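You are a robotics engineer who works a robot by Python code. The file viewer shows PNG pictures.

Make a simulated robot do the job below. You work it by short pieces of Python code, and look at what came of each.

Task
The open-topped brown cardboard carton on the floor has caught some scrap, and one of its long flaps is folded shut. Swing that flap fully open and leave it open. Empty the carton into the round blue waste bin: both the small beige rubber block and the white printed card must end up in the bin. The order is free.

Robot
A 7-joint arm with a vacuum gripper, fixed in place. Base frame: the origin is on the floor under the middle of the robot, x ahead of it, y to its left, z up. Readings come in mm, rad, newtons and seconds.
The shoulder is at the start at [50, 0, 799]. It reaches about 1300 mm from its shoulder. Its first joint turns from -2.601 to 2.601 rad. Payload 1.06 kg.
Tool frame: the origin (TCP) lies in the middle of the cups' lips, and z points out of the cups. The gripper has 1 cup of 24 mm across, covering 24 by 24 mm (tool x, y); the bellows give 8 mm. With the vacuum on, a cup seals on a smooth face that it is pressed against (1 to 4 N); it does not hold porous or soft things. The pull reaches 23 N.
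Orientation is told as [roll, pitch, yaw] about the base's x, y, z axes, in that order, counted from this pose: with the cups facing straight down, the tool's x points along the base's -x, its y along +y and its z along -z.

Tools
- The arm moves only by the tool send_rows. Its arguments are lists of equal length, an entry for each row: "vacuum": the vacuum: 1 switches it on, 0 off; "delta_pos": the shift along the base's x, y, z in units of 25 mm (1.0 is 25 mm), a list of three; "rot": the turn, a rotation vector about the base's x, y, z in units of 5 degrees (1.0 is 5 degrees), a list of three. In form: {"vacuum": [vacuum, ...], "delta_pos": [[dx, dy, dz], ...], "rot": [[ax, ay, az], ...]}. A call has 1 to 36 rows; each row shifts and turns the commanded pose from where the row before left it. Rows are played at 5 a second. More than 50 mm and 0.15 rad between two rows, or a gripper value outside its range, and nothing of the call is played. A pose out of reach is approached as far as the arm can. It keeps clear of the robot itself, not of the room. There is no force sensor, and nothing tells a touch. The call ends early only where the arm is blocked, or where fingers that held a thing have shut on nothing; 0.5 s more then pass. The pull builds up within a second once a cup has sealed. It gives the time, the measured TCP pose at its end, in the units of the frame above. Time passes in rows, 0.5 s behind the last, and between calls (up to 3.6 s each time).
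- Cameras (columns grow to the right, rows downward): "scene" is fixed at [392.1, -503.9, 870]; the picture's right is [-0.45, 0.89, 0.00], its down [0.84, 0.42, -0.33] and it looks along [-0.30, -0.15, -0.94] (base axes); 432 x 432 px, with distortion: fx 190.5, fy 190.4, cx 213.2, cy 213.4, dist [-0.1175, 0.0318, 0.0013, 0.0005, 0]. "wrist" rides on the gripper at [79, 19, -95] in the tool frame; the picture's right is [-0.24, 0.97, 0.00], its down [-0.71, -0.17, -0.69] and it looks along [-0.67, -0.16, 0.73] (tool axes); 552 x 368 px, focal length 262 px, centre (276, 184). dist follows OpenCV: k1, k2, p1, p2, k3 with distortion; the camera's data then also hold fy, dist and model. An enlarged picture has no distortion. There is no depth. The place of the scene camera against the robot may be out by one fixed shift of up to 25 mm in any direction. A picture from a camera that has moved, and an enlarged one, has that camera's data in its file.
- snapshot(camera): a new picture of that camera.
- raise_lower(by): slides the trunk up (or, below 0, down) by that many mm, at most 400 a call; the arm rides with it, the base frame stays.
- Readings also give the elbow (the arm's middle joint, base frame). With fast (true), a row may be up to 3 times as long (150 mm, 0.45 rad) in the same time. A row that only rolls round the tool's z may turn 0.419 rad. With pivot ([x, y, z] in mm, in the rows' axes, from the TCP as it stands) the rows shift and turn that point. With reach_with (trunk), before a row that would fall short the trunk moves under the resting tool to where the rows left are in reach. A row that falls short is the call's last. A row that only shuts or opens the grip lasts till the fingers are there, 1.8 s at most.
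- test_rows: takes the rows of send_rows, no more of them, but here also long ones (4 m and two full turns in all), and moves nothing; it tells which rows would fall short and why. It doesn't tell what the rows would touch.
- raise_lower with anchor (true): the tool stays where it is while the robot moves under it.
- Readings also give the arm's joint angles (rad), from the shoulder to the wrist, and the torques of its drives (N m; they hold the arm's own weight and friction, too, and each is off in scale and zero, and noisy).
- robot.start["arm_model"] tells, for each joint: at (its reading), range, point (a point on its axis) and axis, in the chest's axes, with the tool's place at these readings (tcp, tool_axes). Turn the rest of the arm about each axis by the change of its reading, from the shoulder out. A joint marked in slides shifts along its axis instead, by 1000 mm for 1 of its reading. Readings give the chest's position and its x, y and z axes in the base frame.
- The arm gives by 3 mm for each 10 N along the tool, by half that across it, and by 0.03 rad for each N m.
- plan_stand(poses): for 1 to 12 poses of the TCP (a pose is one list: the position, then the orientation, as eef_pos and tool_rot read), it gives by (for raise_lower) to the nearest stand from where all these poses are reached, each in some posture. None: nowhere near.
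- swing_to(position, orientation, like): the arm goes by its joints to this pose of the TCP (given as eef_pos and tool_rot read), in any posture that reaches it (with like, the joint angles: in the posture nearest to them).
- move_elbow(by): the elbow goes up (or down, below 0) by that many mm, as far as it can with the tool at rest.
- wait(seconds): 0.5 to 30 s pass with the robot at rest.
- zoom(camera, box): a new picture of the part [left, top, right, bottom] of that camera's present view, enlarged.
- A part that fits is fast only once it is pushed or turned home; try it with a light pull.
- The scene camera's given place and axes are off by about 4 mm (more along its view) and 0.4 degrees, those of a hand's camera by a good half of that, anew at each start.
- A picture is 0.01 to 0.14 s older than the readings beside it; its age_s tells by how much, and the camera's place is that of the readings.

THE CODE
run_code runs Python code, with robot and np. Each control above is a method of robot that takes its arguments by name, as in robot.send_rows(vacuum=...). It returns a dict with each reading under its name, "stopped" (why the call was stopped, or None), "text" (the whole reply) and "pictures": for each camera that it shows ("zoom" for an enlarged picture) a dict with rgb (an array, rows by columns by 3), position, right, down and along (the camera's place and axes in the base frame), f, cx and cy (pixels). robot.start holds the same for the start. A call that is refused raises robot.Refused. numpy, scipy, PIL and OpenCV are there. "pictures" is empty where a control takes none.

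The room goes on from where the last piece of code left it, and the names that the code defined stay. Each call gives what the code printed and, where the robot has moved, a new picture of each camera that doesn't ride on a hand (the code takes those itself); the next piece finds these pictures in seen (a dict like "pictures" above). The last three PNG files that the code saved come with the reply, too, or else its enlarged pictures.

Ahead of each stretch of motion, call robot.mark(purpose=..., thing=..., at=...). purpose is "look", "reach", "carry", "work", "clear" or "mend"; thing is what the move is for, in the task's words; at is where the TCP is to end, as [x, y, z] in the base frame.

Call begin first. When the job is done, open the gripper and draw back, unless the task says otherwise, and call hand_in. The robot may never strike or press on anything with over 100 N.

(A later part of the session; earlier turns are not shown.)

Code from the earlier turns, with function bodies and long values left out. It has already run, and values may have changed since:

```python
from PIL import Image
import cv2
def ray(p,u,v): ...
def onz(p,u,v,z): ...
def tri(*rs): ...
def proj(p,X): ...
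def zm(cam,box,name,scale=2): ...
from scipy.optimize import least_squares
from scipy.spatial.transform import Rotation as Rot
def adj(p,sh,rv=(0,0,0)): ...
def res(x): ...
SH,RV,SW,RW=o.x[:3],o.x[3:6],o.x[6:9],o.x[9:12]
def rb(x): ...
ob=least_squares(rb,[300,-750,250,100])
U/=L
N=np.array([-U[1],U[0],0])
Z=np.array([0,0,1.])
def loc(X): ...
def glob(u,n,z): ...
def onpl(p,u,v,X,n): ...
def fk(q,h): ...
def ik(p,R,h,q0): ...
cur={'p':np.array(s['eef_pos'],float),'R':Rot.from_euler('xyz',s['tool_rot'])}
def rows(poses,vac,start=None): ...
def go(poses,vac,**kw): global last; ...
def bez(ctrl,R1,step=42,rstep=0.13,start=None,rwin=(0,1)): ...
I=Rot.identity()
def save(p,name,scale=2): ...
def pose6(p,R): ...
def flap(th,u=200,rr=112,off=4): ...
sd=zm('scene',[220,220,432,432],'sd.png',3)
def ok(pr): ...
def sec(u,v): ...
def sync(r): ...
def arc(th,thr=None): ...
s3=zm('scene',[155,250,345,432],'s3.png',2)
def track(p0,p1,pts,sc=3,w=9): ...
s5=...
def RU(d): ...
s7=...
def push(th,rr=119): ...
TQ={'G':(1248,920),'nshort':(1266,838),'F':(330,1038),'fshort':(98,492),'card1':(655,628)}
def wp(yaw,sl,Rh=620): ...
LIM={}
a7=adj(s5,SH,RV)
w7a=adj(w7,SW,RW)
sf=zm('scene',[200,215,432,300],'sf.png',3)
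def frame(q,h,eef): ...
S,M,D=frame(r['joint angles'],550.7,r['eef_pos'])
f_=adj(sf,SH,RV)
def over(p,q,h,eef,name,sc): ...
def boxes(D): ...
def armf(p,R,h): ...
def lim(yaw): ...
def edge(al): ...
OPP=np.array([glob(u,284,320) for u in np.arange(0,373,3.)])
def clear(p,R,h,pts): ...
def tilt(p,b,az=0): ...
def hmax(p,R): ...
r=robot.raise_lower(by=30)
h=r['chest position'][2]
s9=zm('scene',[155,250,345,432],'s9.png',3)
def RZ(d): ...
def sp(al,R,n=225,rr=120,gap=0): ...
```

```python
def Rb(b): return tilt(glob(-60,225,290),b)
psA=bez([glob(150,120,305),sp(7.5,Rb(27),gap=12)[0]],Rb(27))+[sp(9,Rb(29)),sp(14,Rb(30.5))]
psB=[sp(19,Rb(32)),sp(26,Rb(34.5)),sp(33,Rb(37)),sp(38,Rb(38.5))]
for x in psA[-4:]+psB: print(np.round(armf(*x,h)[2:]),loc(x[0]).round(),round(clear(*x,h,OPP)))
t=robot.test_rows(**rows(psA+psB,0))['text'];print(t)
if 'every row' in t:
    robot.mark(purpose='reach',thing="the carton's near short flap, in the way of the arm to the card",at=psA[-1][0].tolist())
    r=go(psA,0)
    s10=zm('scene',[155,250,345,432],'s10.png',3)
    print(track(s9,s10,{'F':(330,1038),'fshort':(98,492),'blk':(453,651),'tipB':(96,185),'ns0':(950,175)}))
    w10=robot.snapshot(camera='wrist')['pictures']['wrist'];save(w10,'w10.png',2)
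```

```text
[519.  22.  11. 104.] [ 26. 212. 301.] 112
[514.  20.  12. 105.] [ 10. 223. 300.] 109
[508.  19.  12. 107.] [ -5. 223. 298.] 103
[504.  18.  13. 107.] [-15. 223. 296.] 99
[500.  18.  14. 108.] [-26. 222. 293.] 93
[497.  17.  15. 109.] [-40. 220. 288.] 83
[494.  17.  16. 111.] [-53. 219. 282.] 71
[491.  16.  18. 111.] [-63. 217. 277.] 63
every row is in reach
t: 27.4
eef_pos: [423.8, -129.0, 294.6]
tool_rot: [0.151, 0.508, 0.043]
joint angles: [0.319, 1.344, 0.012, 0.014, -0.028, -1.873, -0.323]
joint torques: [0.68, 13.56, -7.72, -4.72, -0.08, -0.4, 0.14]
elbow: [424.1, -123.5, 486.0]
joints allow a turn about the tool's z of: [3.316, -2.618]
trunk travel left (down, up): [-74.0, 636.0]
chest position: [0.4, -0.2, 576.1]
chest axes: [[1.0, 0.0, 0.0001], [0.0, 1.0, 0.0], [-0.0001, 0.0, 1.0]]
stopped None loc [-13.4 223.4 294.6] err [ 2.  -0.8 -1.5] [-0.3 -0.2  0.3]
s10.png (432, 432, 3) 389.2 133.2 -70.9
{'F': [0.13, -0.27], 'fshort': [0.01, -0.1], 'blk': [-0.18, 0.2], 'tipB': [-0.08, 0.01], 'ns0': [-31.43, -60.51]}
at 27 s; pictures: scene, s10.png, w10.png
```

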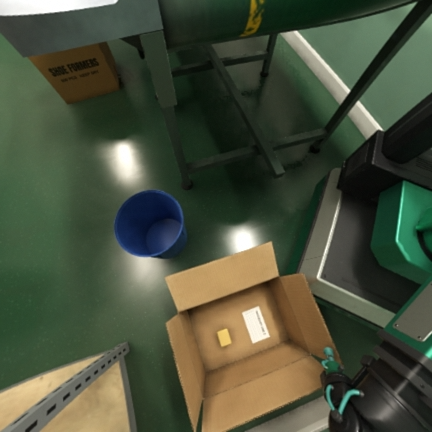

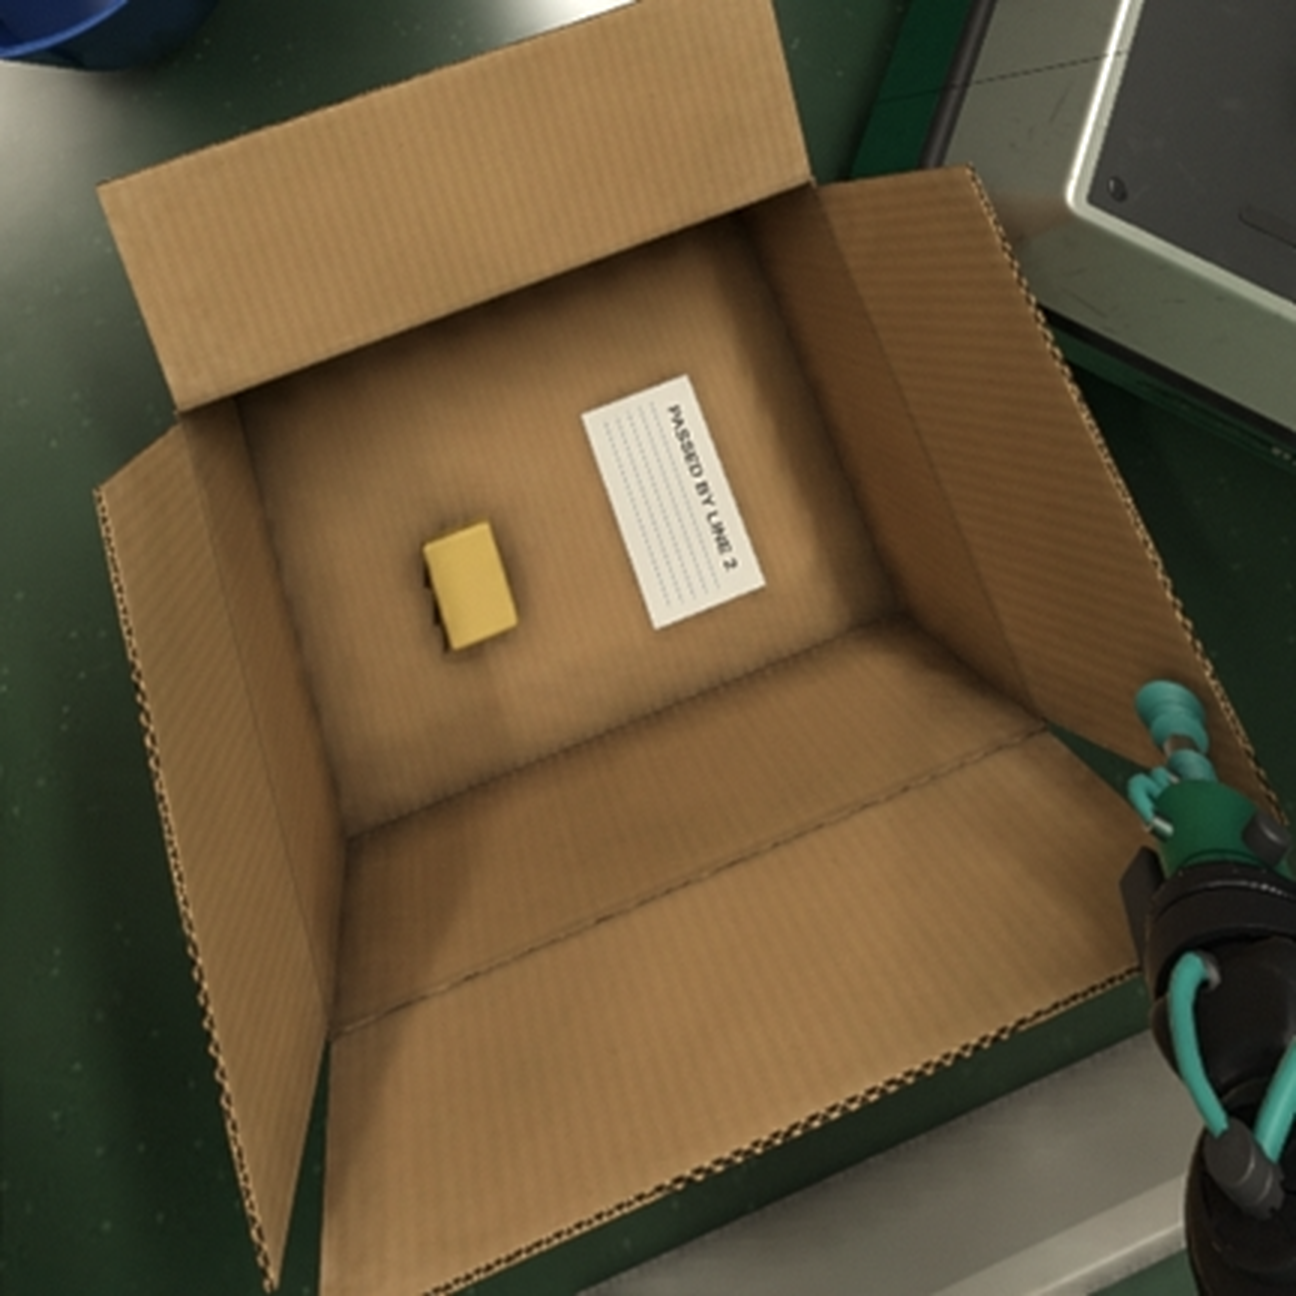

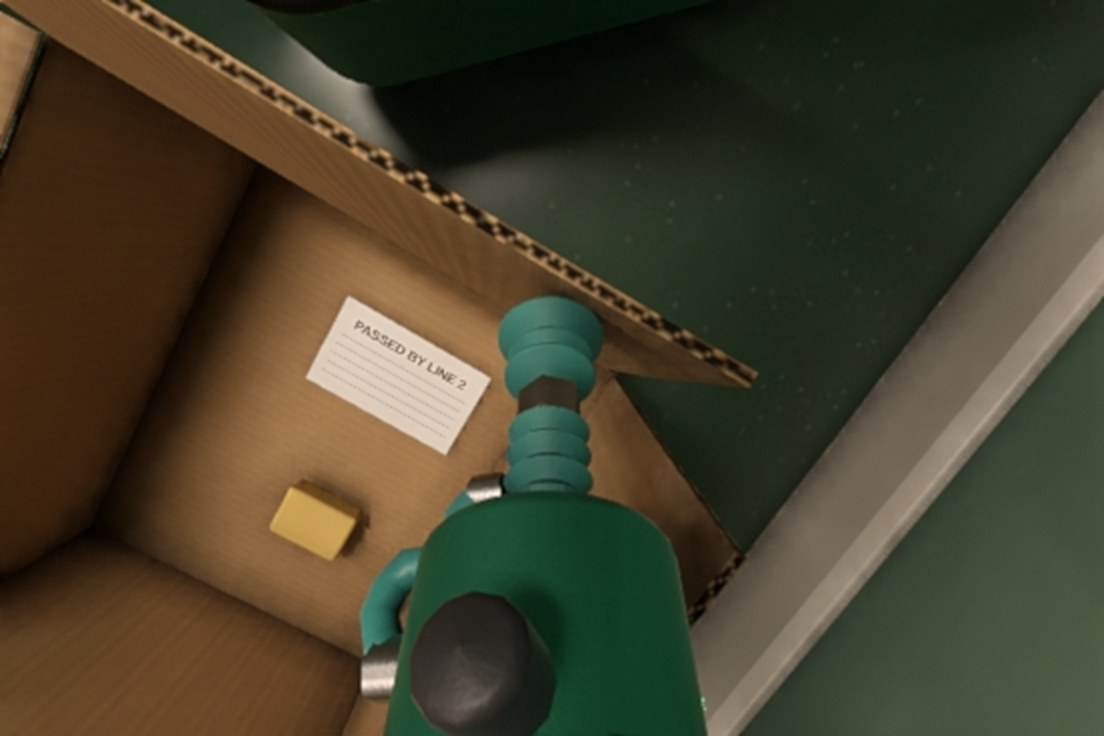

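```python
robot.mark(purpose='work',thing="the carton's near short flap, in the way of the arm to the card",at=psB[-1][0].tolist())
r=go(psB,0)
s11=zm('scene',[155,250,345,432],'s11.png',3)
print(track(s9,s11,{'F':(330,1038),'fshort':(98,492),'blk':(453,651),'tipB':(96,185)}))
w11=robot.snapshot(camera='wrist')['pictures']['wrist'];save(w11,'w11.png',2)
w10a=adj(w10,SW,RW)
for nm,p,q,q2 in [('c1',(655,629),(861,200),(446,454)),('c2',(765,584),(957,110),(491,377)),('c4',(581,414),(741,108),(306,377)),('b_near_lo',(486,522),(703,234),(291,488)),('b_far_lo',(422,545),(667,273),(269,529)),('b_far_hi',(453,651),(720,306),(331,561)),('b_near_hi',(519,625),(756,269),(355,519))]:
    X,e=tri(ray(a7,p[0]/3,p[1]/3),ray(w7a,q[0]/2,q[1]/2),ray(w10a,q2[0]/2,q2[1]/2));print(nm,loc(X).round(1),np.round(e,1))
```

```text
t: 28.7
eef_pos: [384.0, -99.9, 277.0]
tool_rot: [0.205, 0.64, 0.068]
joint angles: [0.286, 1.264, 0.005, 0.007, -0.014, -1.932, -0.286]
joint torques: [-0.16, 12.0, -12.19, -8.38, -0.05, -0.57, 0.16]
elbow: [408.1, -105.9, 458.0]
joints allow a turn about the tool's z of: [3.142, -2.618]
trunk travel left (down, up): [-74.0, 636.0]
chest position: [0.4, -0.2, 576.0]
chest axes: [[1.0, -0.0001, 0.0], [0.0001, 1.0, 0.0], [0.0, 0.0, 1.0]]
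stopped None loc [-62.1 215.9 277. ] err [-0.3 -1.3 -0. ] [-0.2 -0.2  0. ]
s11.png (432, 432, 3) 389.2 133.2 -70.9
{'F': [11.87, 31.07], 'fshort': [-9.26, 42.08], 'blk': [1.49, 15.04], 'tipB': [-16.78, 33.07]}
c1 [153.3 227.8  10.6] [1.8 1.9 1.1]
c2 [ 76.9 227.3  10.8] [2.2 2.  1.1]
c4 [153.4 100.   10. ] [1.9 1.9 0.8]
b_near_lo [234.5 134.3  28. ] [2.2 2.6 1.4]
b_far_lo [277.3 134.   27. ] [1.8 2.7 1.6]
b_far_hi [276.8 191.7  30.9] [2.5 1.7 1.7]
b_near_hi [233.9 191.8  29.1] [2.9 1.3 1.9]
at 29 s; pictures: scene, s11.png, w11.png
```

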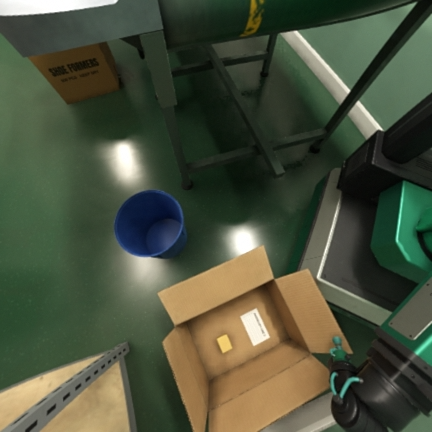

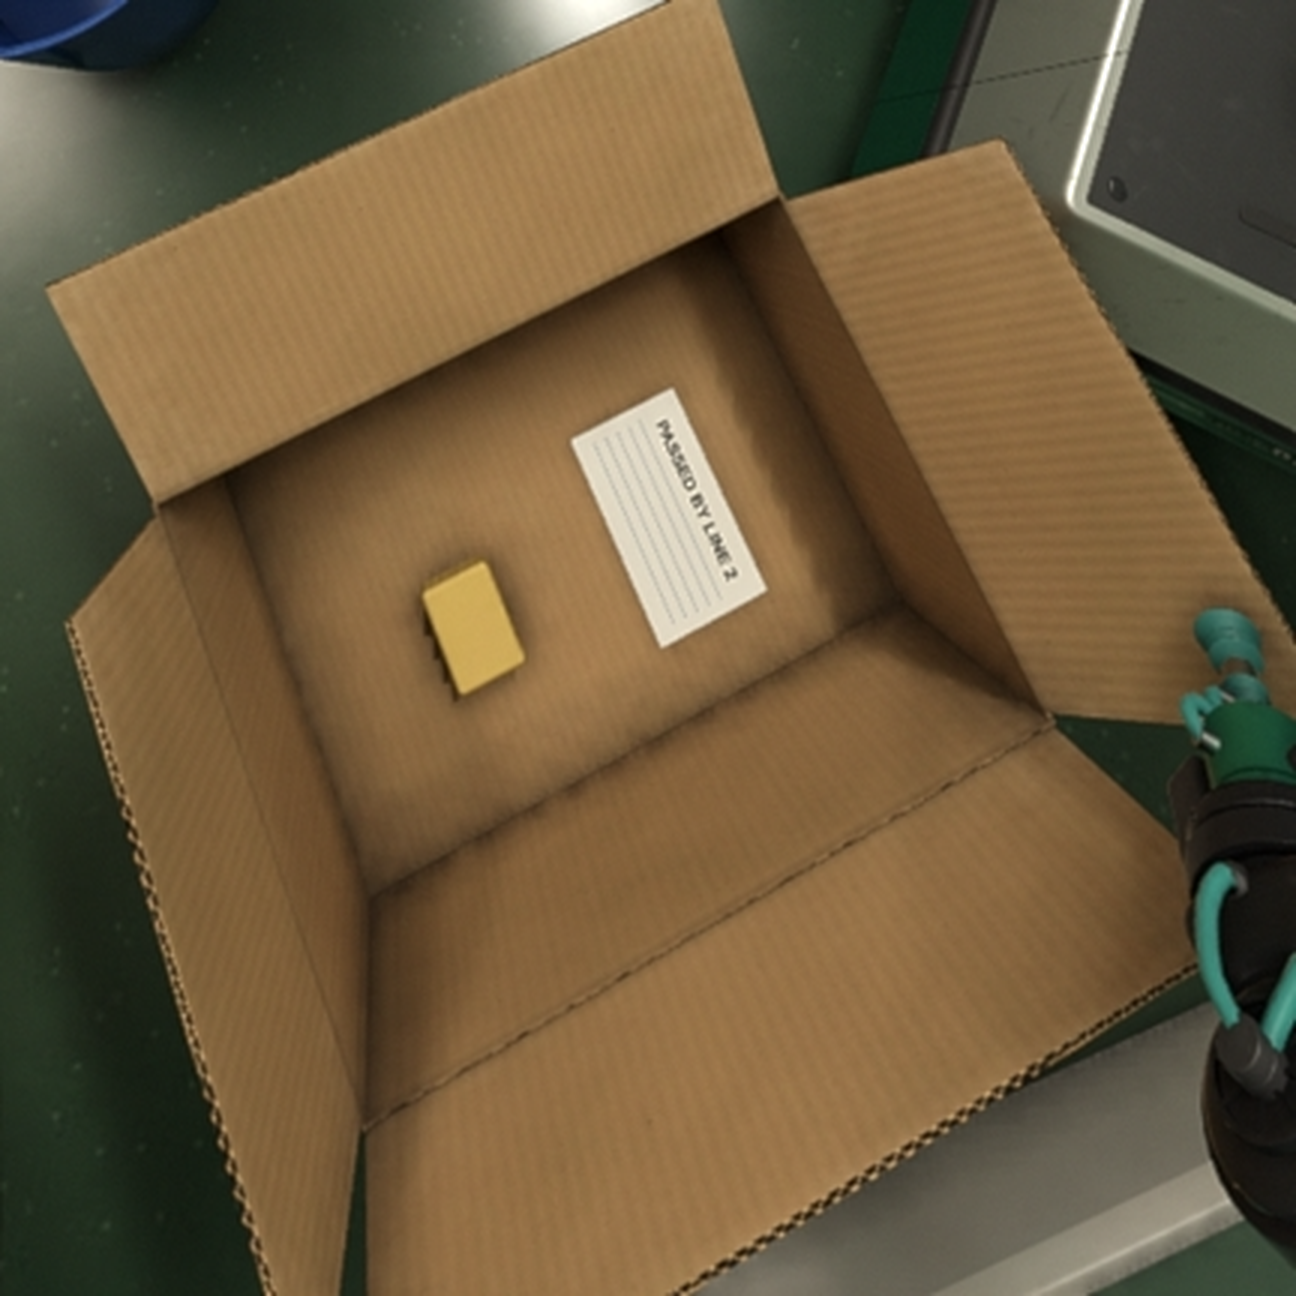

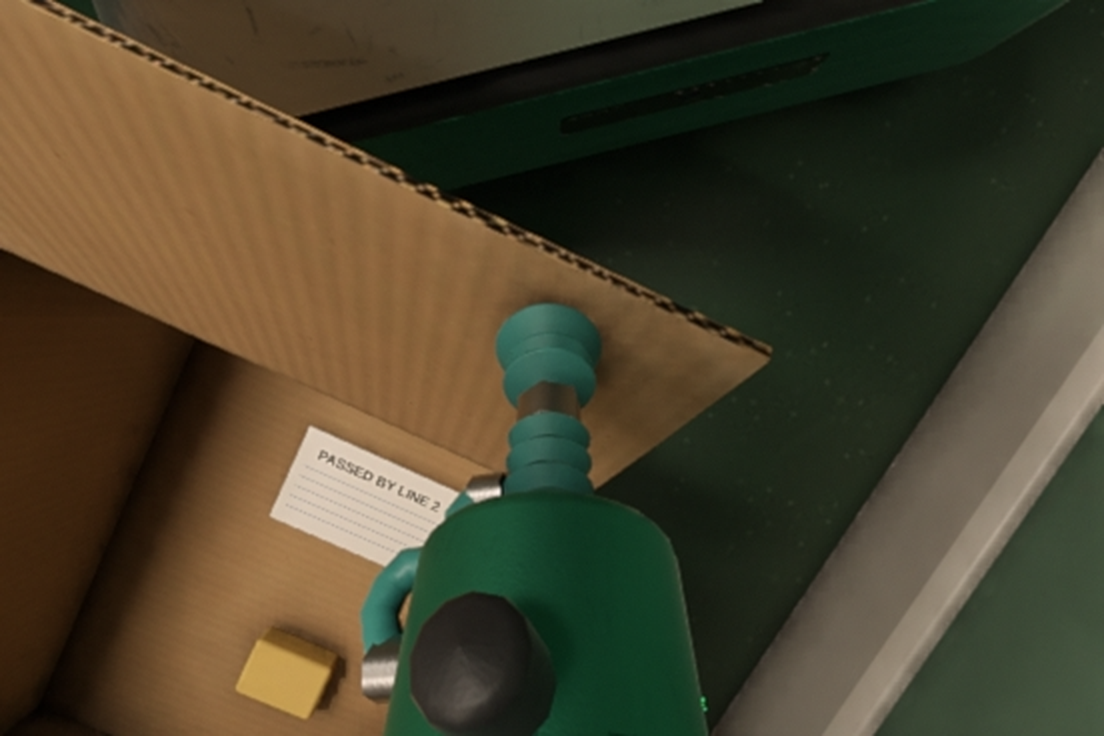

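```python
names=['c1','c2','c3','c4','hA','hB','E','F','tipB','fsh','blk']
old={'c1':(655,629,5),'c2':(765,584,5),'c3':(688,375,5),'c4':(581,414,5),'hA':(812,181,184),'hB':(177,411,184),'E':(1044,724,184),'F':(330,1036,184),'tipB':(96,185,253),'fsh':(97,489,319),'blk':(453,651,25)}
new={'c1':(662,649),'c2':(767,590),'c3':(673,388),'c4':(570,439),'hA':(780,193),'hB':(156,503),'E':(1050,716),'F':(365,1128),'tipB':(46,287),'fsh':(70,624),'blk':(461,696)}
MP={k:onz(a7,old[k][0]/3,old[k][1]/3,old[k][2]) for k in names}
C0=glob(186,135,0)
def fitbox(p,new,sc=3):
    pa=adj(p,SH,RV)
    f=lambda x:np.concatenate([proj(pa,Rot.from_rotvec(x[3:]).apply(MP[k]-C0)+C0+x[:3])*sc-new[k] for k in new])
    o=least_squares(f,np.zeros(6),x_scale='jac');x=o.x
    print('shift',np.round([x[:3]@U,x[:3]@N,x[2]],1),'rot',np.degrees([x[3:]@U,x[3:]@N,x[5]]).round(2),'rms',np.sqrt(np.mean(o.fun**2)).round(2));return x
xb=fitbox(s11,new)
def mv(X,x): return Rot.from_rotvec(x[3:]).apply(X-C0)+C0+x[:3]
for k in names: print(k,loc(MP[k]).round(1),loc(mv(MP[k],xb)).round(1))
def flapang(p,uv,x,sc=3):
    pa=adj(p,SH,RV)
    o=least_squares(lambda y:proj(pa,mv(glob(1-137*np.sin(y[0]),y[1],184+137*np.cos(y[0])),x))*sc-uv,[0.4,4]);return np.degrees(o.x[0]),o.x[1],o.cost
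print(flapang(s5,(950,175),np.zeros(6)),flapang(s10,(971,167),np.zeros(6)),flapang(s11,(1003,140),xb))
w11a=adj(w11,SW,RW)
o=least_squares(lambda y:proj(w11a,mv(glob(1-137*np.sin(y[0]),y[1],184+137*np.cos(y[0])),xb))*2-(770,352),[0.6,264]);print(np.degrees(o.x[0]),o.x[1])
sg=zm('scene',[255,245,325,315],'sg.png',2)
```

```text
shift [ 9.3 13.6  3.4] rot [-1.37 -0.31  5.68] rms 1.09
c1 [153.6 231.5   5. ] [153.5 241.4   6. ]
c2 [ 76.9 231.2   5. ] [ 77.2 233.6   5.6]
c3 [ 76.3 103.6   5. ] [ 89.2 106.6   8.7]
c4 [153.8 102.7   5. ] [166.5 113.3   9.1]
hA [  1.4  -0.4 184. ] [ 2.380e+01 -1.000e-01  1.899e+02]
hB [373.7  -1.5 184. ] [394.4  35.7 191.5]
E [  1.1 268.9 184. ] [ -3.1 267.8 183.4]
F [372.6 270.3 184. ] [366.4 305.9 184.9]
tipB [ 372.4 -120.9  253. ] [404.4 -81.6 263.3]
fsh [385.5   3.8 319. ] [404.7  45.3 326.4]
blk [278.5 195.7  25. ] [281.1 218.7  27.4]
(np.float64(6.9398728522573006), np.float64(4.340268620616241), np.float64(6.492438845939279e-23)) (np.float64(11.897824103888242), np.float64(4.497029758346716), np.float64(3.42504472385238e-25)) (np.float64(34.1974989580058), np.float64(4.944766238727854), np.float64(1.4636072366202184e-21))
36.56590614610715 262.22740245913843
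sg.png (432, 432, 3) 1062.5 -235.2 -175.8
at 29 s; pictures: sg.png
```

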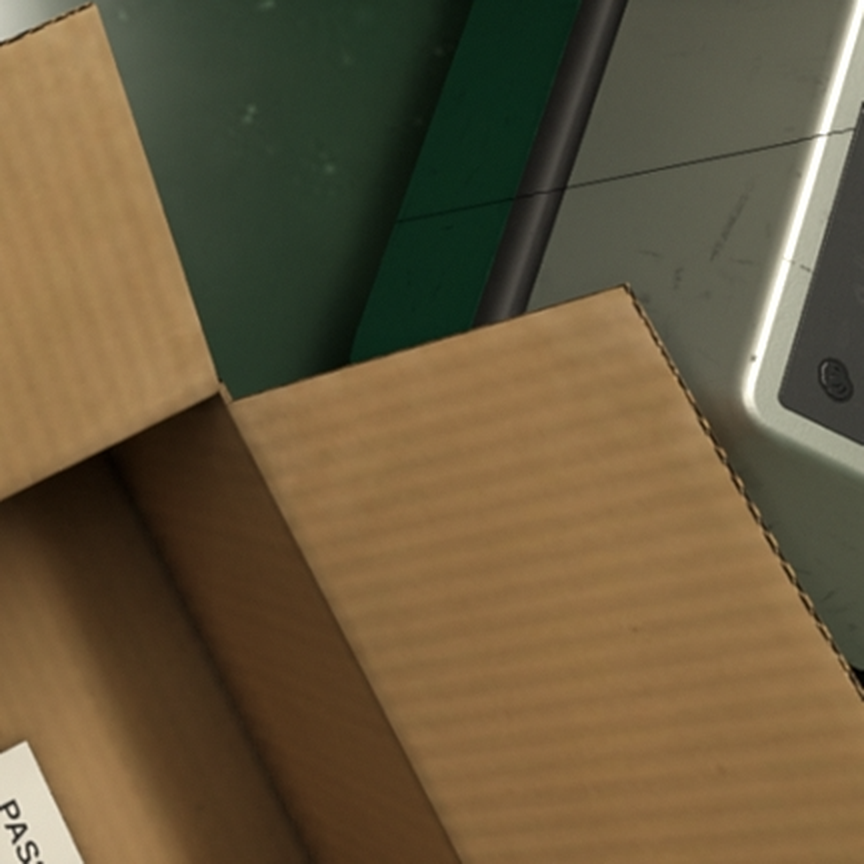

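```python
def obst(x,al):
    E_=np.array([mv(X,x) for X in edge(al)])
    O_=np.array([mv(glob(u,268+(z-184)*0.09,z),x) for u in np.arange(0,373,6.) for z in np.arange(150,321,10.)])
    Lf=np.array([mv(glob(u,-121,253),x) for u in np.arange(0,373,6.)])
    return E_,O_,Lf
xb0=xb.copy();xb0[2:5]=0
for x in (xb,xb0):
    E_,O_,Lf=obst(x,34)
    p=mv(glob(135,203,3),xb0)
    for b,az in [(0,0),(5,0),(8,0),(10,0),(12,0),(15,0)]:
        R=tilt(p,b,az);print(b,az,round(hmax(p,R)),round(clear(p,R,h,E_)),round(clear(p,R,h,O_)))
Rc=tilt(p,10);pre=p+Rc.apply([0,0,45])
ps=bez([glob(60,205,290),glob(150,205,230),pre],Rc,rwin=(0,0.7))
for x in ps: print(loc(x[0]).round(),np.round(armf(*x,h)[2:]),round(clear(*x,h,E_)),round(clear(*x,h,O_)),loc(x[0]+x[1].apply([-79,19,95])).round())
print(robot.test_rows(**rows(ps+[(p,Rc)],0))['text'])
```

```text
0 0 562 4 31
5 0 573 10 27
8 0 579 13 25
10 0 582 14 23
12 0 585 16 22
15 0 590 18 20
0 0 562 4 26
5 0 573 10 22
8 0 579 13 20
10 0 582 14 19
12 0 585 16 17
15 0 590 18 15
[-43. 215. 279.] [500.  18.  16. 110.] 127 69 [-49. 208. 403.]
[ -2. 212. 277.] [519.  20.  15. 107.] 139 77 [-17. 199. 400.]
[ 37. 209. 268.] [541.  23.  15. 102.] 146 75 [ 14. 191. 389.]
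[ 73. 208. 249.] [563.  25.  15.  97.] 142 64 [ 42. 185. 368.]
[102. 208. 221.] [582.  26.  17.  91.] 131 45 [ 63. 179. 336.]
[123. 208. 186.] [597.  27.  20.  84.] 113 32 [ 76. 175. 297.]
[136. 209. 148.] [611.  28.  23.  77.] 91 34 [ 83. 172. 255.]
[143. 211. 108.] [634.  28.  26.  74.] 70 30 [ 90. 174. 215.]
[145. 213.  68.] [655.  28.  29.  71.] 49 24 [ 93. 176. 175.]
[145. 214.  47.] [665.  27.  31.  69.] 39 21 [ 93. 177. 155.]
every row is in reach
at 29 s; pictures: scene
```

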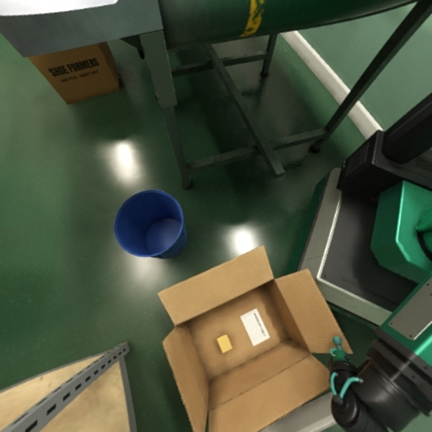

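```python
p=mv(glob(135,198,3),xb0);Rc=tilt(p,9,-8);pre=p+Rc.apply([0,0,45])
ps=bez([glob(60,190,290),glob(150,190,230),pre],Rc,rwin=(0,0.7))
t=robot.test_rows(**rows(ps+[(p,Rc)],0))['text'];print(t,hmax(p,Rc))
if 'every row' in t:
    robot.mark(purpose='reach',thing='the white printed card',at=p.tolist())
    r=go(ps,0)
    s12=zm('scene',[155,250,345,432],'s12.png',3)
    w12=robot.snapshot(camera='wrist')['pictures']['wrist'];save(w12,'w12.png',2)
```

```text
would fall short: row 11 (row 11: the arm would meet the robot's body; short by 6.0 mm and 0.0 rad; the last pose is in reach with the trunk moved by -50.0 mm; with reach_with the robot looks for a place from which the rows are in reach) 574.4584329980438
at 29 s; pictures: scene
```

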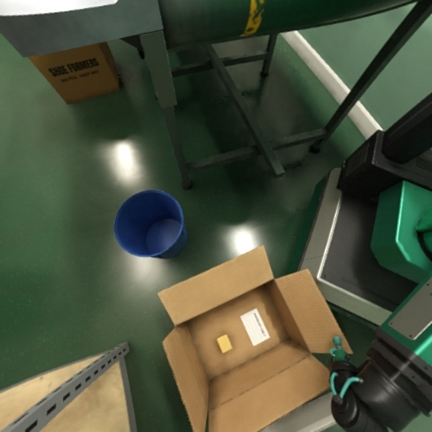

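```python
p=mv(glob(136,202,3),xb0);Rc=tilt(p,11,0);pre=p+Rc.apply([0,0,45])
ps=bez([glob(60,190,290),glob(150,190,230),pre],Rc,rwin=(0,0.7))
t=robot.test_rows(**rows(ps+[(p,Rc),(p-Z*4,Rc)],0))['text'];print(t,hmax(p,Rc))
if 'every row' in t:
    robot.mark(purpose='reach',thing='the white printed card',at=p.tolist())
    r=go(ps,0)
    s12=zm('scene',[155,250,345,432],'s12.png',3)
    w12=robot.snapshot(camera='wrist')['pictures']['wrist'];save(w12,'w12.png',2)
```

```text
every row is in reach 583.6060685838247
t: 31.0
eef_pos: [528.9, -254.8, 44.6]
tool_rot: [0.085, 0.174, 0.008]
joint angles: [0.483, 1.037, 0.096, 0.096, -0.009, -1.23, -0.482]
joint torques: [0.17, 17.04, -18.48, -12.2, -0.11, -0.14, 0.15]
elbow: [486.5, -230.3, 285.5]
joints allow a turn about the tool's z of: [3.491, -2.443]
trunk travel left (down, up): [-74.0, 636.0]
chest position: [0.4, -0.2, 576.1]
chest axes: [[1.0, 0.0, 0.0], [0.0, 1.0, 0.0], [0.0, 0.0, 1.0]]
stopped None loc [149.9 208.6  44.6] err [-1.  -5.  -2.6] [-0.3  0.2  0.1]
s12.png (432, 432, 3) 389.2 133.2 -70.9
at 31 s; pictures: scene, s12.png, w12.png
```

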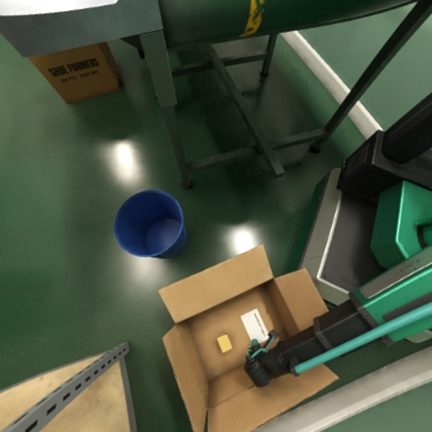

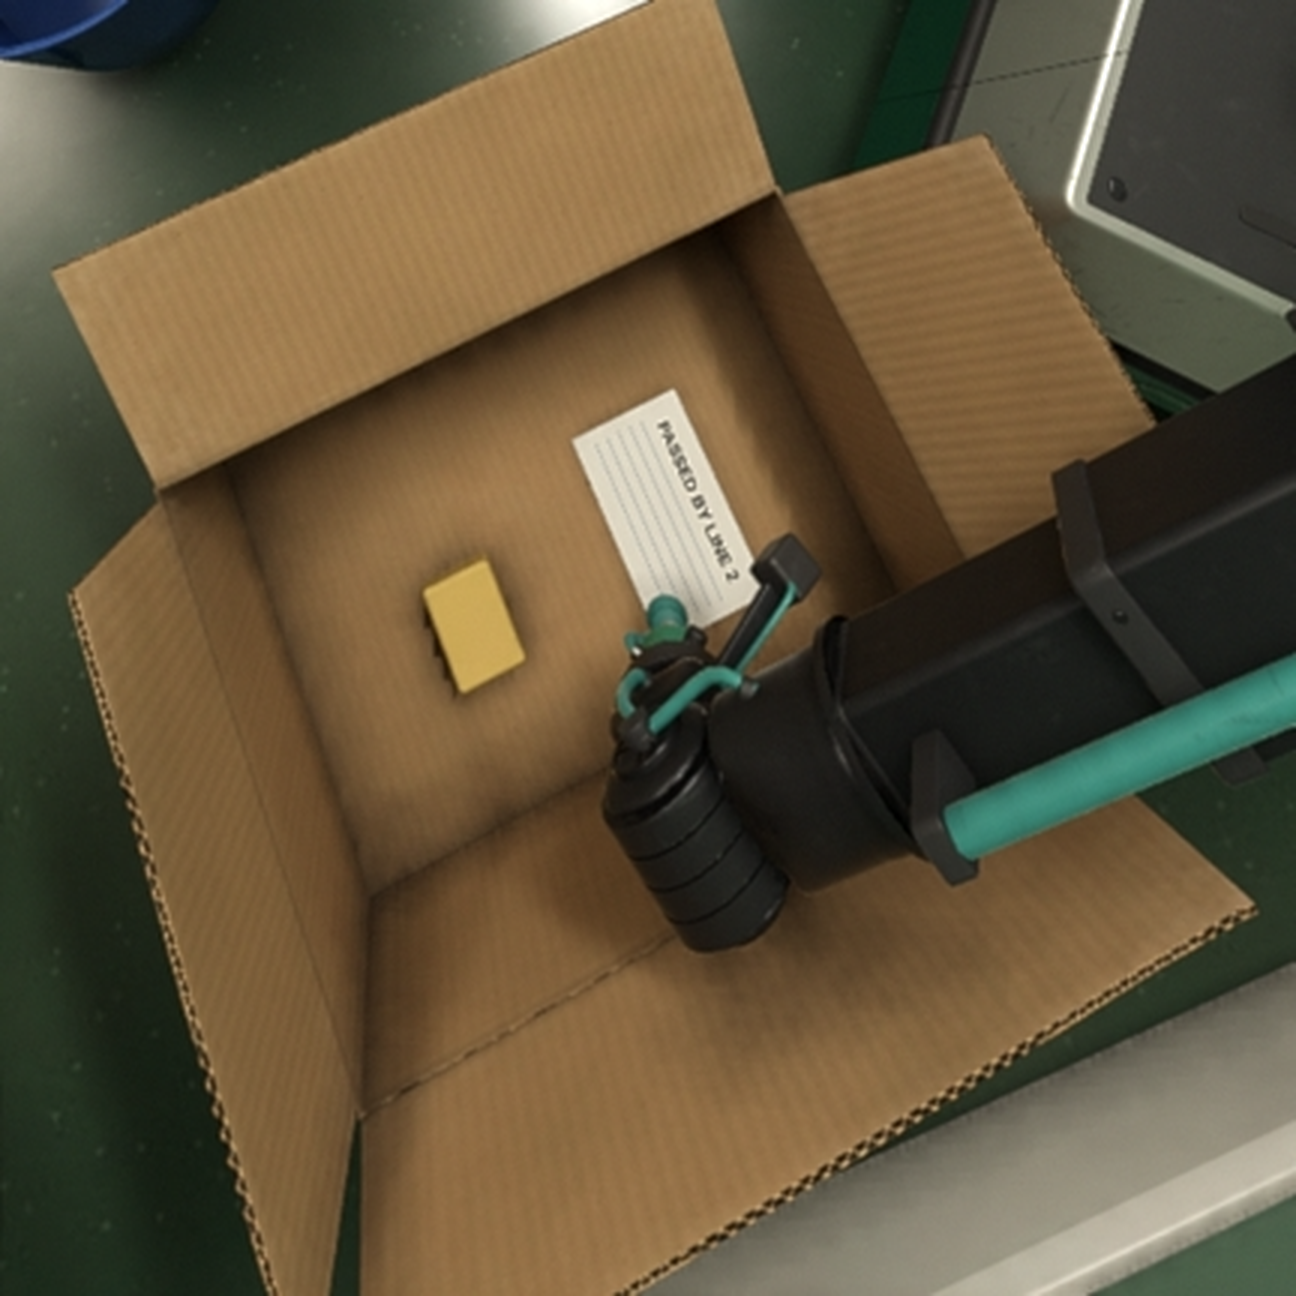

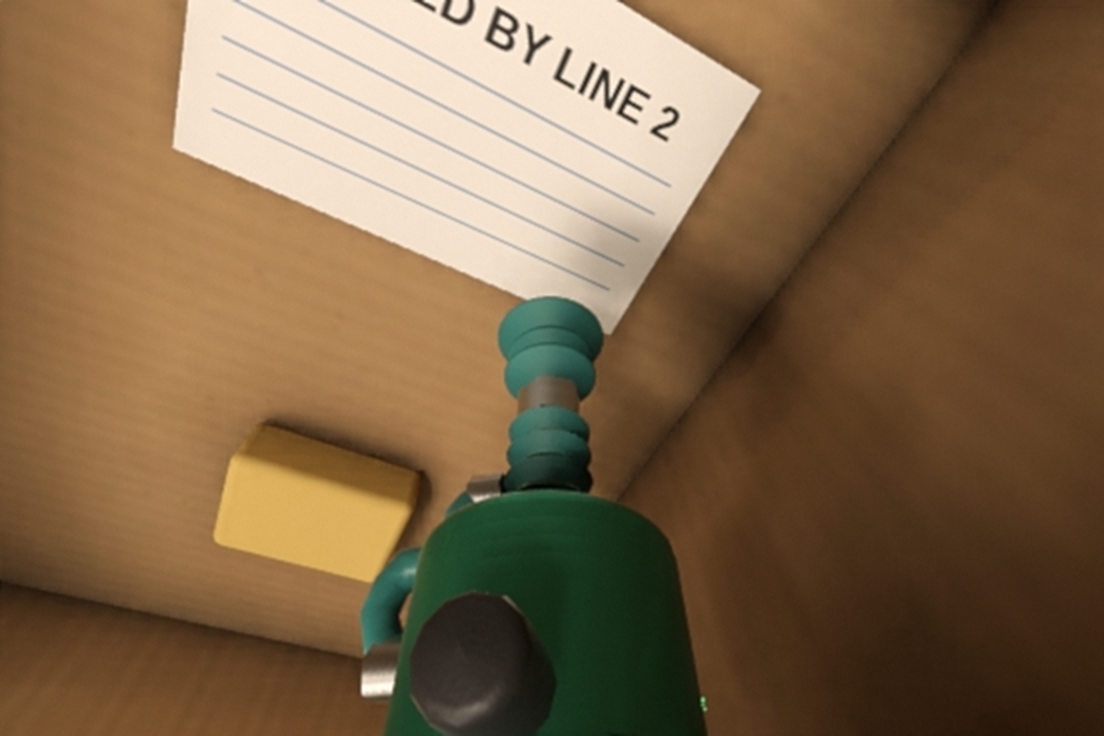

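```python
new={'c3':(674,389),'c4':(572,439),'hA':(776,187),'hB':(158,489),'F':(360,1116),'tipB':(51,271),'fsh':(73,595),'blk':(462,694)}
xb=fitbox(s12,new);print(flapang(s12,(988,135),xb))
w12a=adj(w12,SW,RW);a12=adj(s12,SH,RV)
for nm,p_,q in [('c4',(572,439),(173,148)),('c1',(662,649),(611,336)),('c2',(767,590),(761,91)),('b_near_lo',(485,559),(232,458)),('b_far_lo',(422,590),(213,543))]:
    X,e=tri(ray(a12,p_[0]/3,p_[1]/3),ray(w12a,q[0]/2,q[1]/2));print(nm,loc(X).round(1),np.round(e,1),'wrist z6',loc(onz(w12a,q[0]/2,q[1]/2,6)).round(1))
Xb=onz(w12a,265/2,423/2,5);print('blk bottom',loc(Xb),loc(onz(w12a,419/2,471/2,5)),'top',loc(onpl(w12a,232/2,458/2,Xb,Rot.from_rotvec(xb[3:]).apply(U))))
print(loc(p))
for al in (28,30,32,34): print(al,clear(p,Rc,h,obst(xb,al)[0]))
```

```text
shift [ 8.4 14.2  0.1] rot [-0.04 -0.24  5.3 ] rms 1.17
(np.float64(31.362847650883282), np.float64(4.941223407978473), np.float64(1.6155871338926322e-25))
c4 [164.5 112.2  12.8] [1.3 1.3] wrist z6 [166.6 108.4   6. ]
c1 [154.1 239.9   8.2] [1.7 1.7] wrist z6 [155. 239.   6.]
c2 [ 70.3 248.6 -37.5] [0.8 0.8] wrist z6 [ 76.9 231.4   6. ]
b_near_lo [242.3 153.1  28.9] [1.9 1.9] wrist z6 [267.4 147.2   6. ]
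b_far_lo [285.6 156.7  28.7] [1.5 1.5] wrist z6 [318.4 151.9   6. ]
blk bottom [246.31381491 152.93688221   5.        ] [241.09055153 209.23581438   5.        ] top [246.44683264 150.6275321   24.32750385]
[138.90745948 210.28515746   3.        ]
28 4.472013783882866
30 8.72273445097079
32 13.021400373664177
34 17.420264550606365
at 31 s; pictures: none, as the robot has not moved
```

```python
cur['p']=np.array(r['eef_pos'],float)+[0.5,1.5,0]
p=glob(138,210,2)
ps=[(cur['p']+(p-cur['p'])*f,Rc) for f in (0.35,0.7,0.9,1)]
t=robot.test_rows(**rows(ps,1))['text'];print(t)
if 'every row' in t:
    robot.mark(purpose='reach',thing='the white printed card',at=p.tolist())
    r=go(ps,[0,0,1,1])
    w13=robot.snapshot(camera='wrist')['pictures']['wrist'];save(w13,'w13.png',2)
    s13=zm('scene',[155,250,345,432],'s13.png',2)
```

```text
every row is in reach
t: 32.1
eef_pos: [521.2, -242.9, 6.8]
tool_rot: [0.084, 0.161, 0.009]
joint angles: [0.478, 0.979, 0.101, 0.101, 0.0, -1.162, -0.48]
joint torques: [0.46, 3.55, -9.11, -2.17, 0.08, 0.24, 0.09]
elbow: [479.8, -223.5, 254.2]
joints allow a turn about the tool's z of: [3.491, -2.443]
trunk travel left (down, up): [-74.0, 636.0]
chest position: [0.2, -0.1, 576.3]
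chest axes: [[1.0, -0.0002, 0.0005], [0.0002, 1.0, -0.0003], [-0.0005, 0.0003, 1.0]]
stopped None loc [136.  211.6   6.8] err [-0.3  2.5  4.8] [-0.3 -0.5  0.1]
s13.png (432, 432, 3) 389.2 133.2 -70.9
at 32 s; pictures: scene, w13.png, s13.png
```

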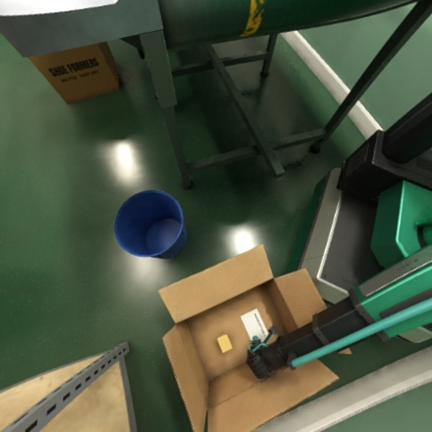

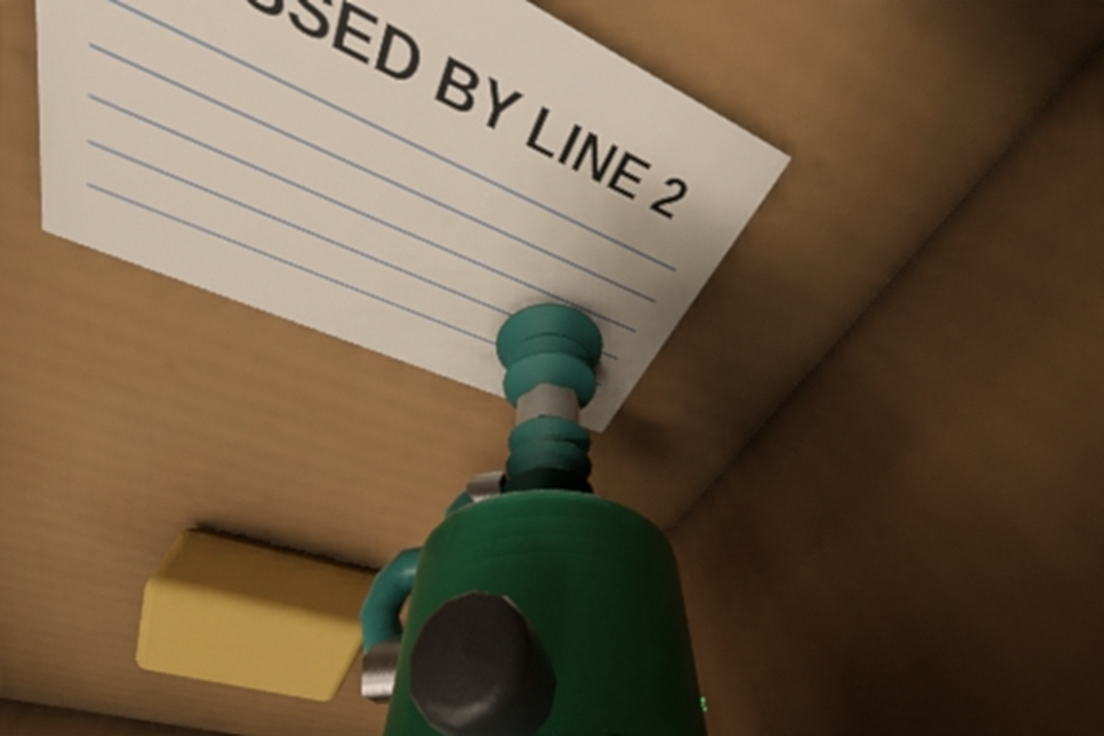

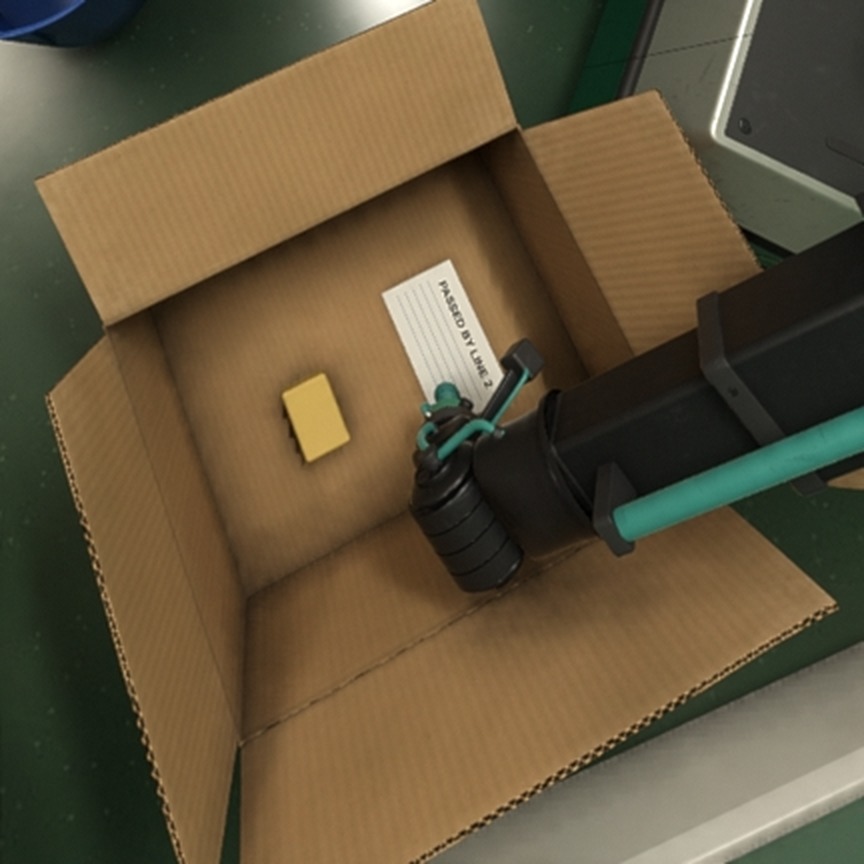

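```python
BIN=np.array([ob.x[0],ob.x[1],0])
drop=BIN+np.array([28,8,150])
full=bez([glob(150,200,330),glob(170,130,400),np.array([drop[0],drop[1],520]),drop],I,step=46,rwin=(0.1,0.6))
full=[(cur['p']+[0.8,-0.4,8],Rc)]+full
for x in full: print(loc(x[0]).round(),round(np.linalg.norm(x[0][:2]-BIN[:2])))
print(robot.test_rows(**rows(full,1))['text'])
from scipy.interpolate import splprep,splev
def poly(pts,R1,step=46,rad=70,rwin=(0,1),rstep=0.13):
    P_=[cur['p']]+[np.array(x,float) for x in pts];out=[P_[0]]
    for i in range(1,len(P_)-1):
        a_,b_,c_=P_[i-1],P_[i],P_[i+1];rr=rad[i-1] if not np.isscalar(rad) else rad
        d1=min(rr,np.linalg.norm(b_-a_)*(0.9 if i==1 else 0.5));d2=min(rr,np.linalg.norm(c_-b_)*(0.9 if i==len(P_)-2 else 0.5))
        s_=b_+(a_-b_)/np.linalg.norm(a_-b_)*d1;e_=b_+(c_-b_)/np.linalg.norm(c_-b_)*d2
        out+=[(1-t)**2*s_+2*t*(1-t)*b_+t*t*e_ for t in np.linspace(0,1,30)]
    out=np.array(out+[P_[-1]]);sl=np.r_[0,np.cumsum(np.linalg.norm(np.diff(out,axis=0),axis=1))]
    rv=(R1*cur['R'].inv()).as_rotvec()
    m=int(np.ceil(max(sl[-1]/step,np.linalg.norm(rv)/rstep/(rwin[1]-rwin[0]))+2));w=np.ones(m);w[0]=w[-1]=0.3;w[1]=w[-2]=0.7;cs=np.cumsum(w)/w.sum()
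    return [(np.array([np.interp(x*sl[-1],sl,out[:,k]) for k in range(3)]),Rot.from_rotvec(rv*np.clip((x-rwin[0])/(rwin[1]-rwin[0]),0,1))*cur['R']) for x in cs]
full=poly([glob(165,170,330),[drop[0],drop[1],340],drop],I,rad=[130,70],rwin=(0.1,0.5))
print();
for x in full: print(loc(x[0]).round(),round(np.linalg.norm(x[0][:2]-drop[:2])))
t=robot.test_rows(**rows(full,1))['text'];print(t)
if 'every row' in t:
    robot.mark(purpose='carry',thing='the white printed card',at=drop.tolist())
    r=go(full[:4],1)
    w14=robot.snapshot(camera='wrist')['pictures']['wrist'];save(w14,'w14.png',2)
```

```text
[139. 210.  10.] 576
[139. 209.  25.] 575
[141. 207.  70.] 572
[144. 202. 115.] 567
[148. 194. 160.] 558
[153. 183. 203.] 545
[162. 166. 245.] 527
[173. 143. 282.] 501
[186. 115. 315.] 470
[203.  82. 342.] 433
[221.  46. 362.] 393
[240.   7. 377.] 350
[260. -33. 386.] 305
[281. -73. 389.] 260
[ 301. -113.  386.] 215
[ 322. -153.  376.] 171
[ 341. -190.  359.] 130
[ 358. -223.  334.] 93
[ 373. -251.  300.] 64
[ 383. -270.  261.] 44
[ 390. -282.  218.] 33
[ 393. -288.  173.] 30
[ 393. -289.  150.] 29
every row is in reach

[139. 208.  15.] 558
[142. 205.  45.] 554
[145. 199.  89.] 547
[149. 194. 132.] 541
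[152. 189. 176.] 534
[156. 183. 219.] 527
[163. 170. 261.] 513
[175. 147. 296.] 487
[192. 115. 319.] 450
[211.  77. 331.] 408
[231.  38. 333.] 364
[250.  -2. 334.] 320
[270. -41. 335.] 276
[289. -80. 335.] 232
[ 309. -120.  336.] 188
[ 329. -159.  337.] 145
[ 348. -198.  338.] 101
[ 368. -238.  338.] 57
[ 385. -273.  322.] 17
[ 393. -288.  282.] 1
[ 393. -289.  238.] 0
[ 393. -289.  194.] 0
[ 393. -289.  163.] 0
[ 393. -289.  150.] 0
every row is in reach
t: 33.4
eef_pos: [514.9, -259.0, 134.9]
tool_rot: [0.078, 0.149, 0.008]
joint angles: [0.504, 1.154, 0.07, 0.07, -0.005, -1.323, -0.504]
joint torques: [0.01, 8.93, -11.66, -6.83, -0.26, -0.21, 0.18]
elbow: [466.3, -228.4, 363.5]
joints allow a turn about the tool's z of: [3.491, -2.443]
trunk travel left (down, up): [-74.0, 636.0]
chest position: [0.4, -0.2, 576.0]
chest axes: [[1.0, 0.0001, 0.0], [-0.0001, 1.0, 0.0], [0.0, 0.0, 1.0]]
stopped None loc [142.9 195.8 134.9] err [-2.9  5.3  2.5] [-0.2 -0.3  0.1]
at 33 s; pictures: scene, w14.png
```

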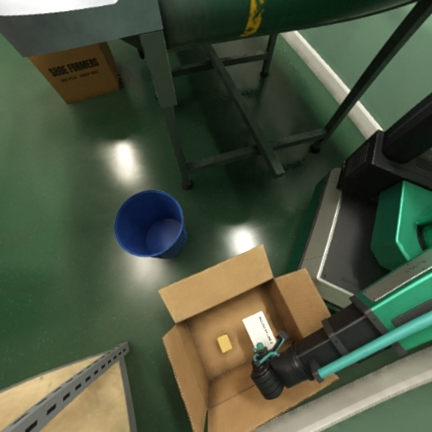

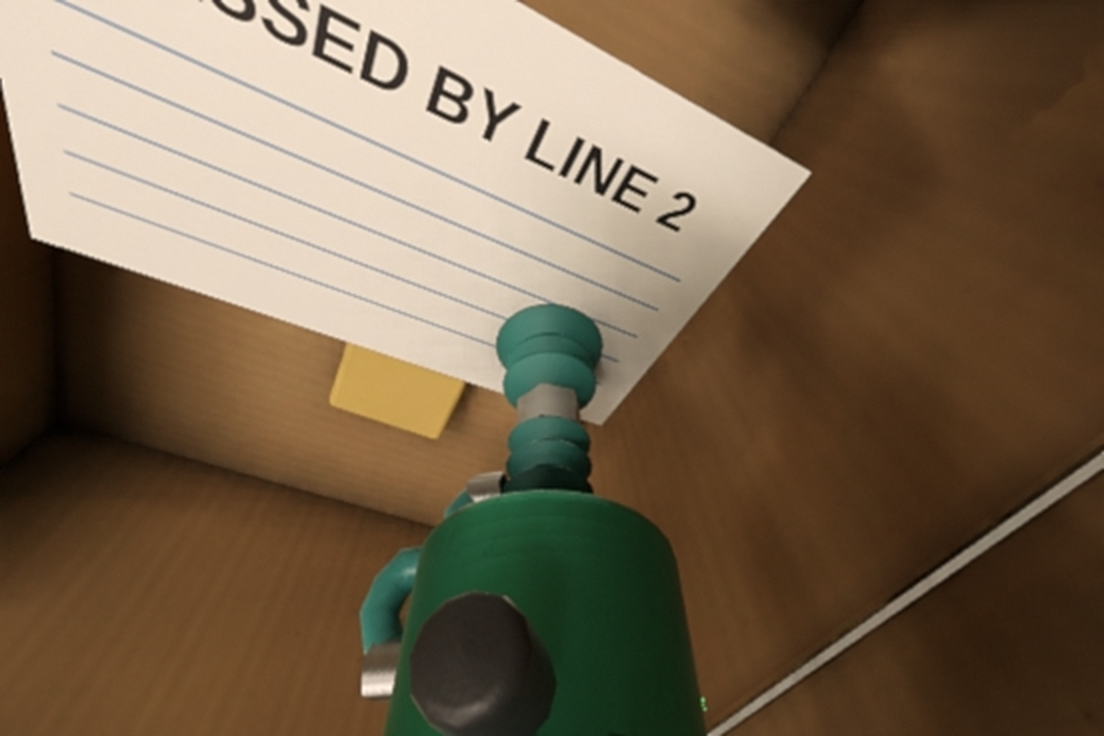

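```python
r=go(full[4:],1)
w15=robot.snapshot(camera='wrist')['pictures']['wrist'];save(w15,'w15.png',2)
s15=zm('scene',[105,180,195,270],'s15.png',2)
s16=zm('scene',[155,240,365,432],'s16.png',3)
```

```text
t: 37.8
eef_pos: [348.5, -774.0, 151.2]
tool_rot: [-0.001, 0.0, 0.002]
joint angles: [1.203, 1.299, 0.19, 0.192, 0.0, -1.299, -1.204]
joint torques: [0.03, 14.86, -6.61, -3.37, -0.17, 0.02, 0.13]
elbow: [311.2, -681.8, 370.9]
joints allow a turn about the tool's z of: [4.189, -1.745]
trunk travel left (down, up): [-74.0, 636.0]
chest position: [0.4, -0.2, 576.1]
chest axes: [[1.0, 0.0, 0.0001], [0.0, 1.0, 0.0], [-0.0001, 0.0, 1.0]]
stopped None loc [ 389.  -286.3  151.2] err [-1.2  4.3  1.2] [-0.1 -0.   0.1]
s15.png (432, 432, 3) 863.8 514.3 160.7
s16.png (432, 432, 3) 353.4 120.9 -24.6
at 38 s; pictures: scene, w15.png, s15.png, s16.png
```

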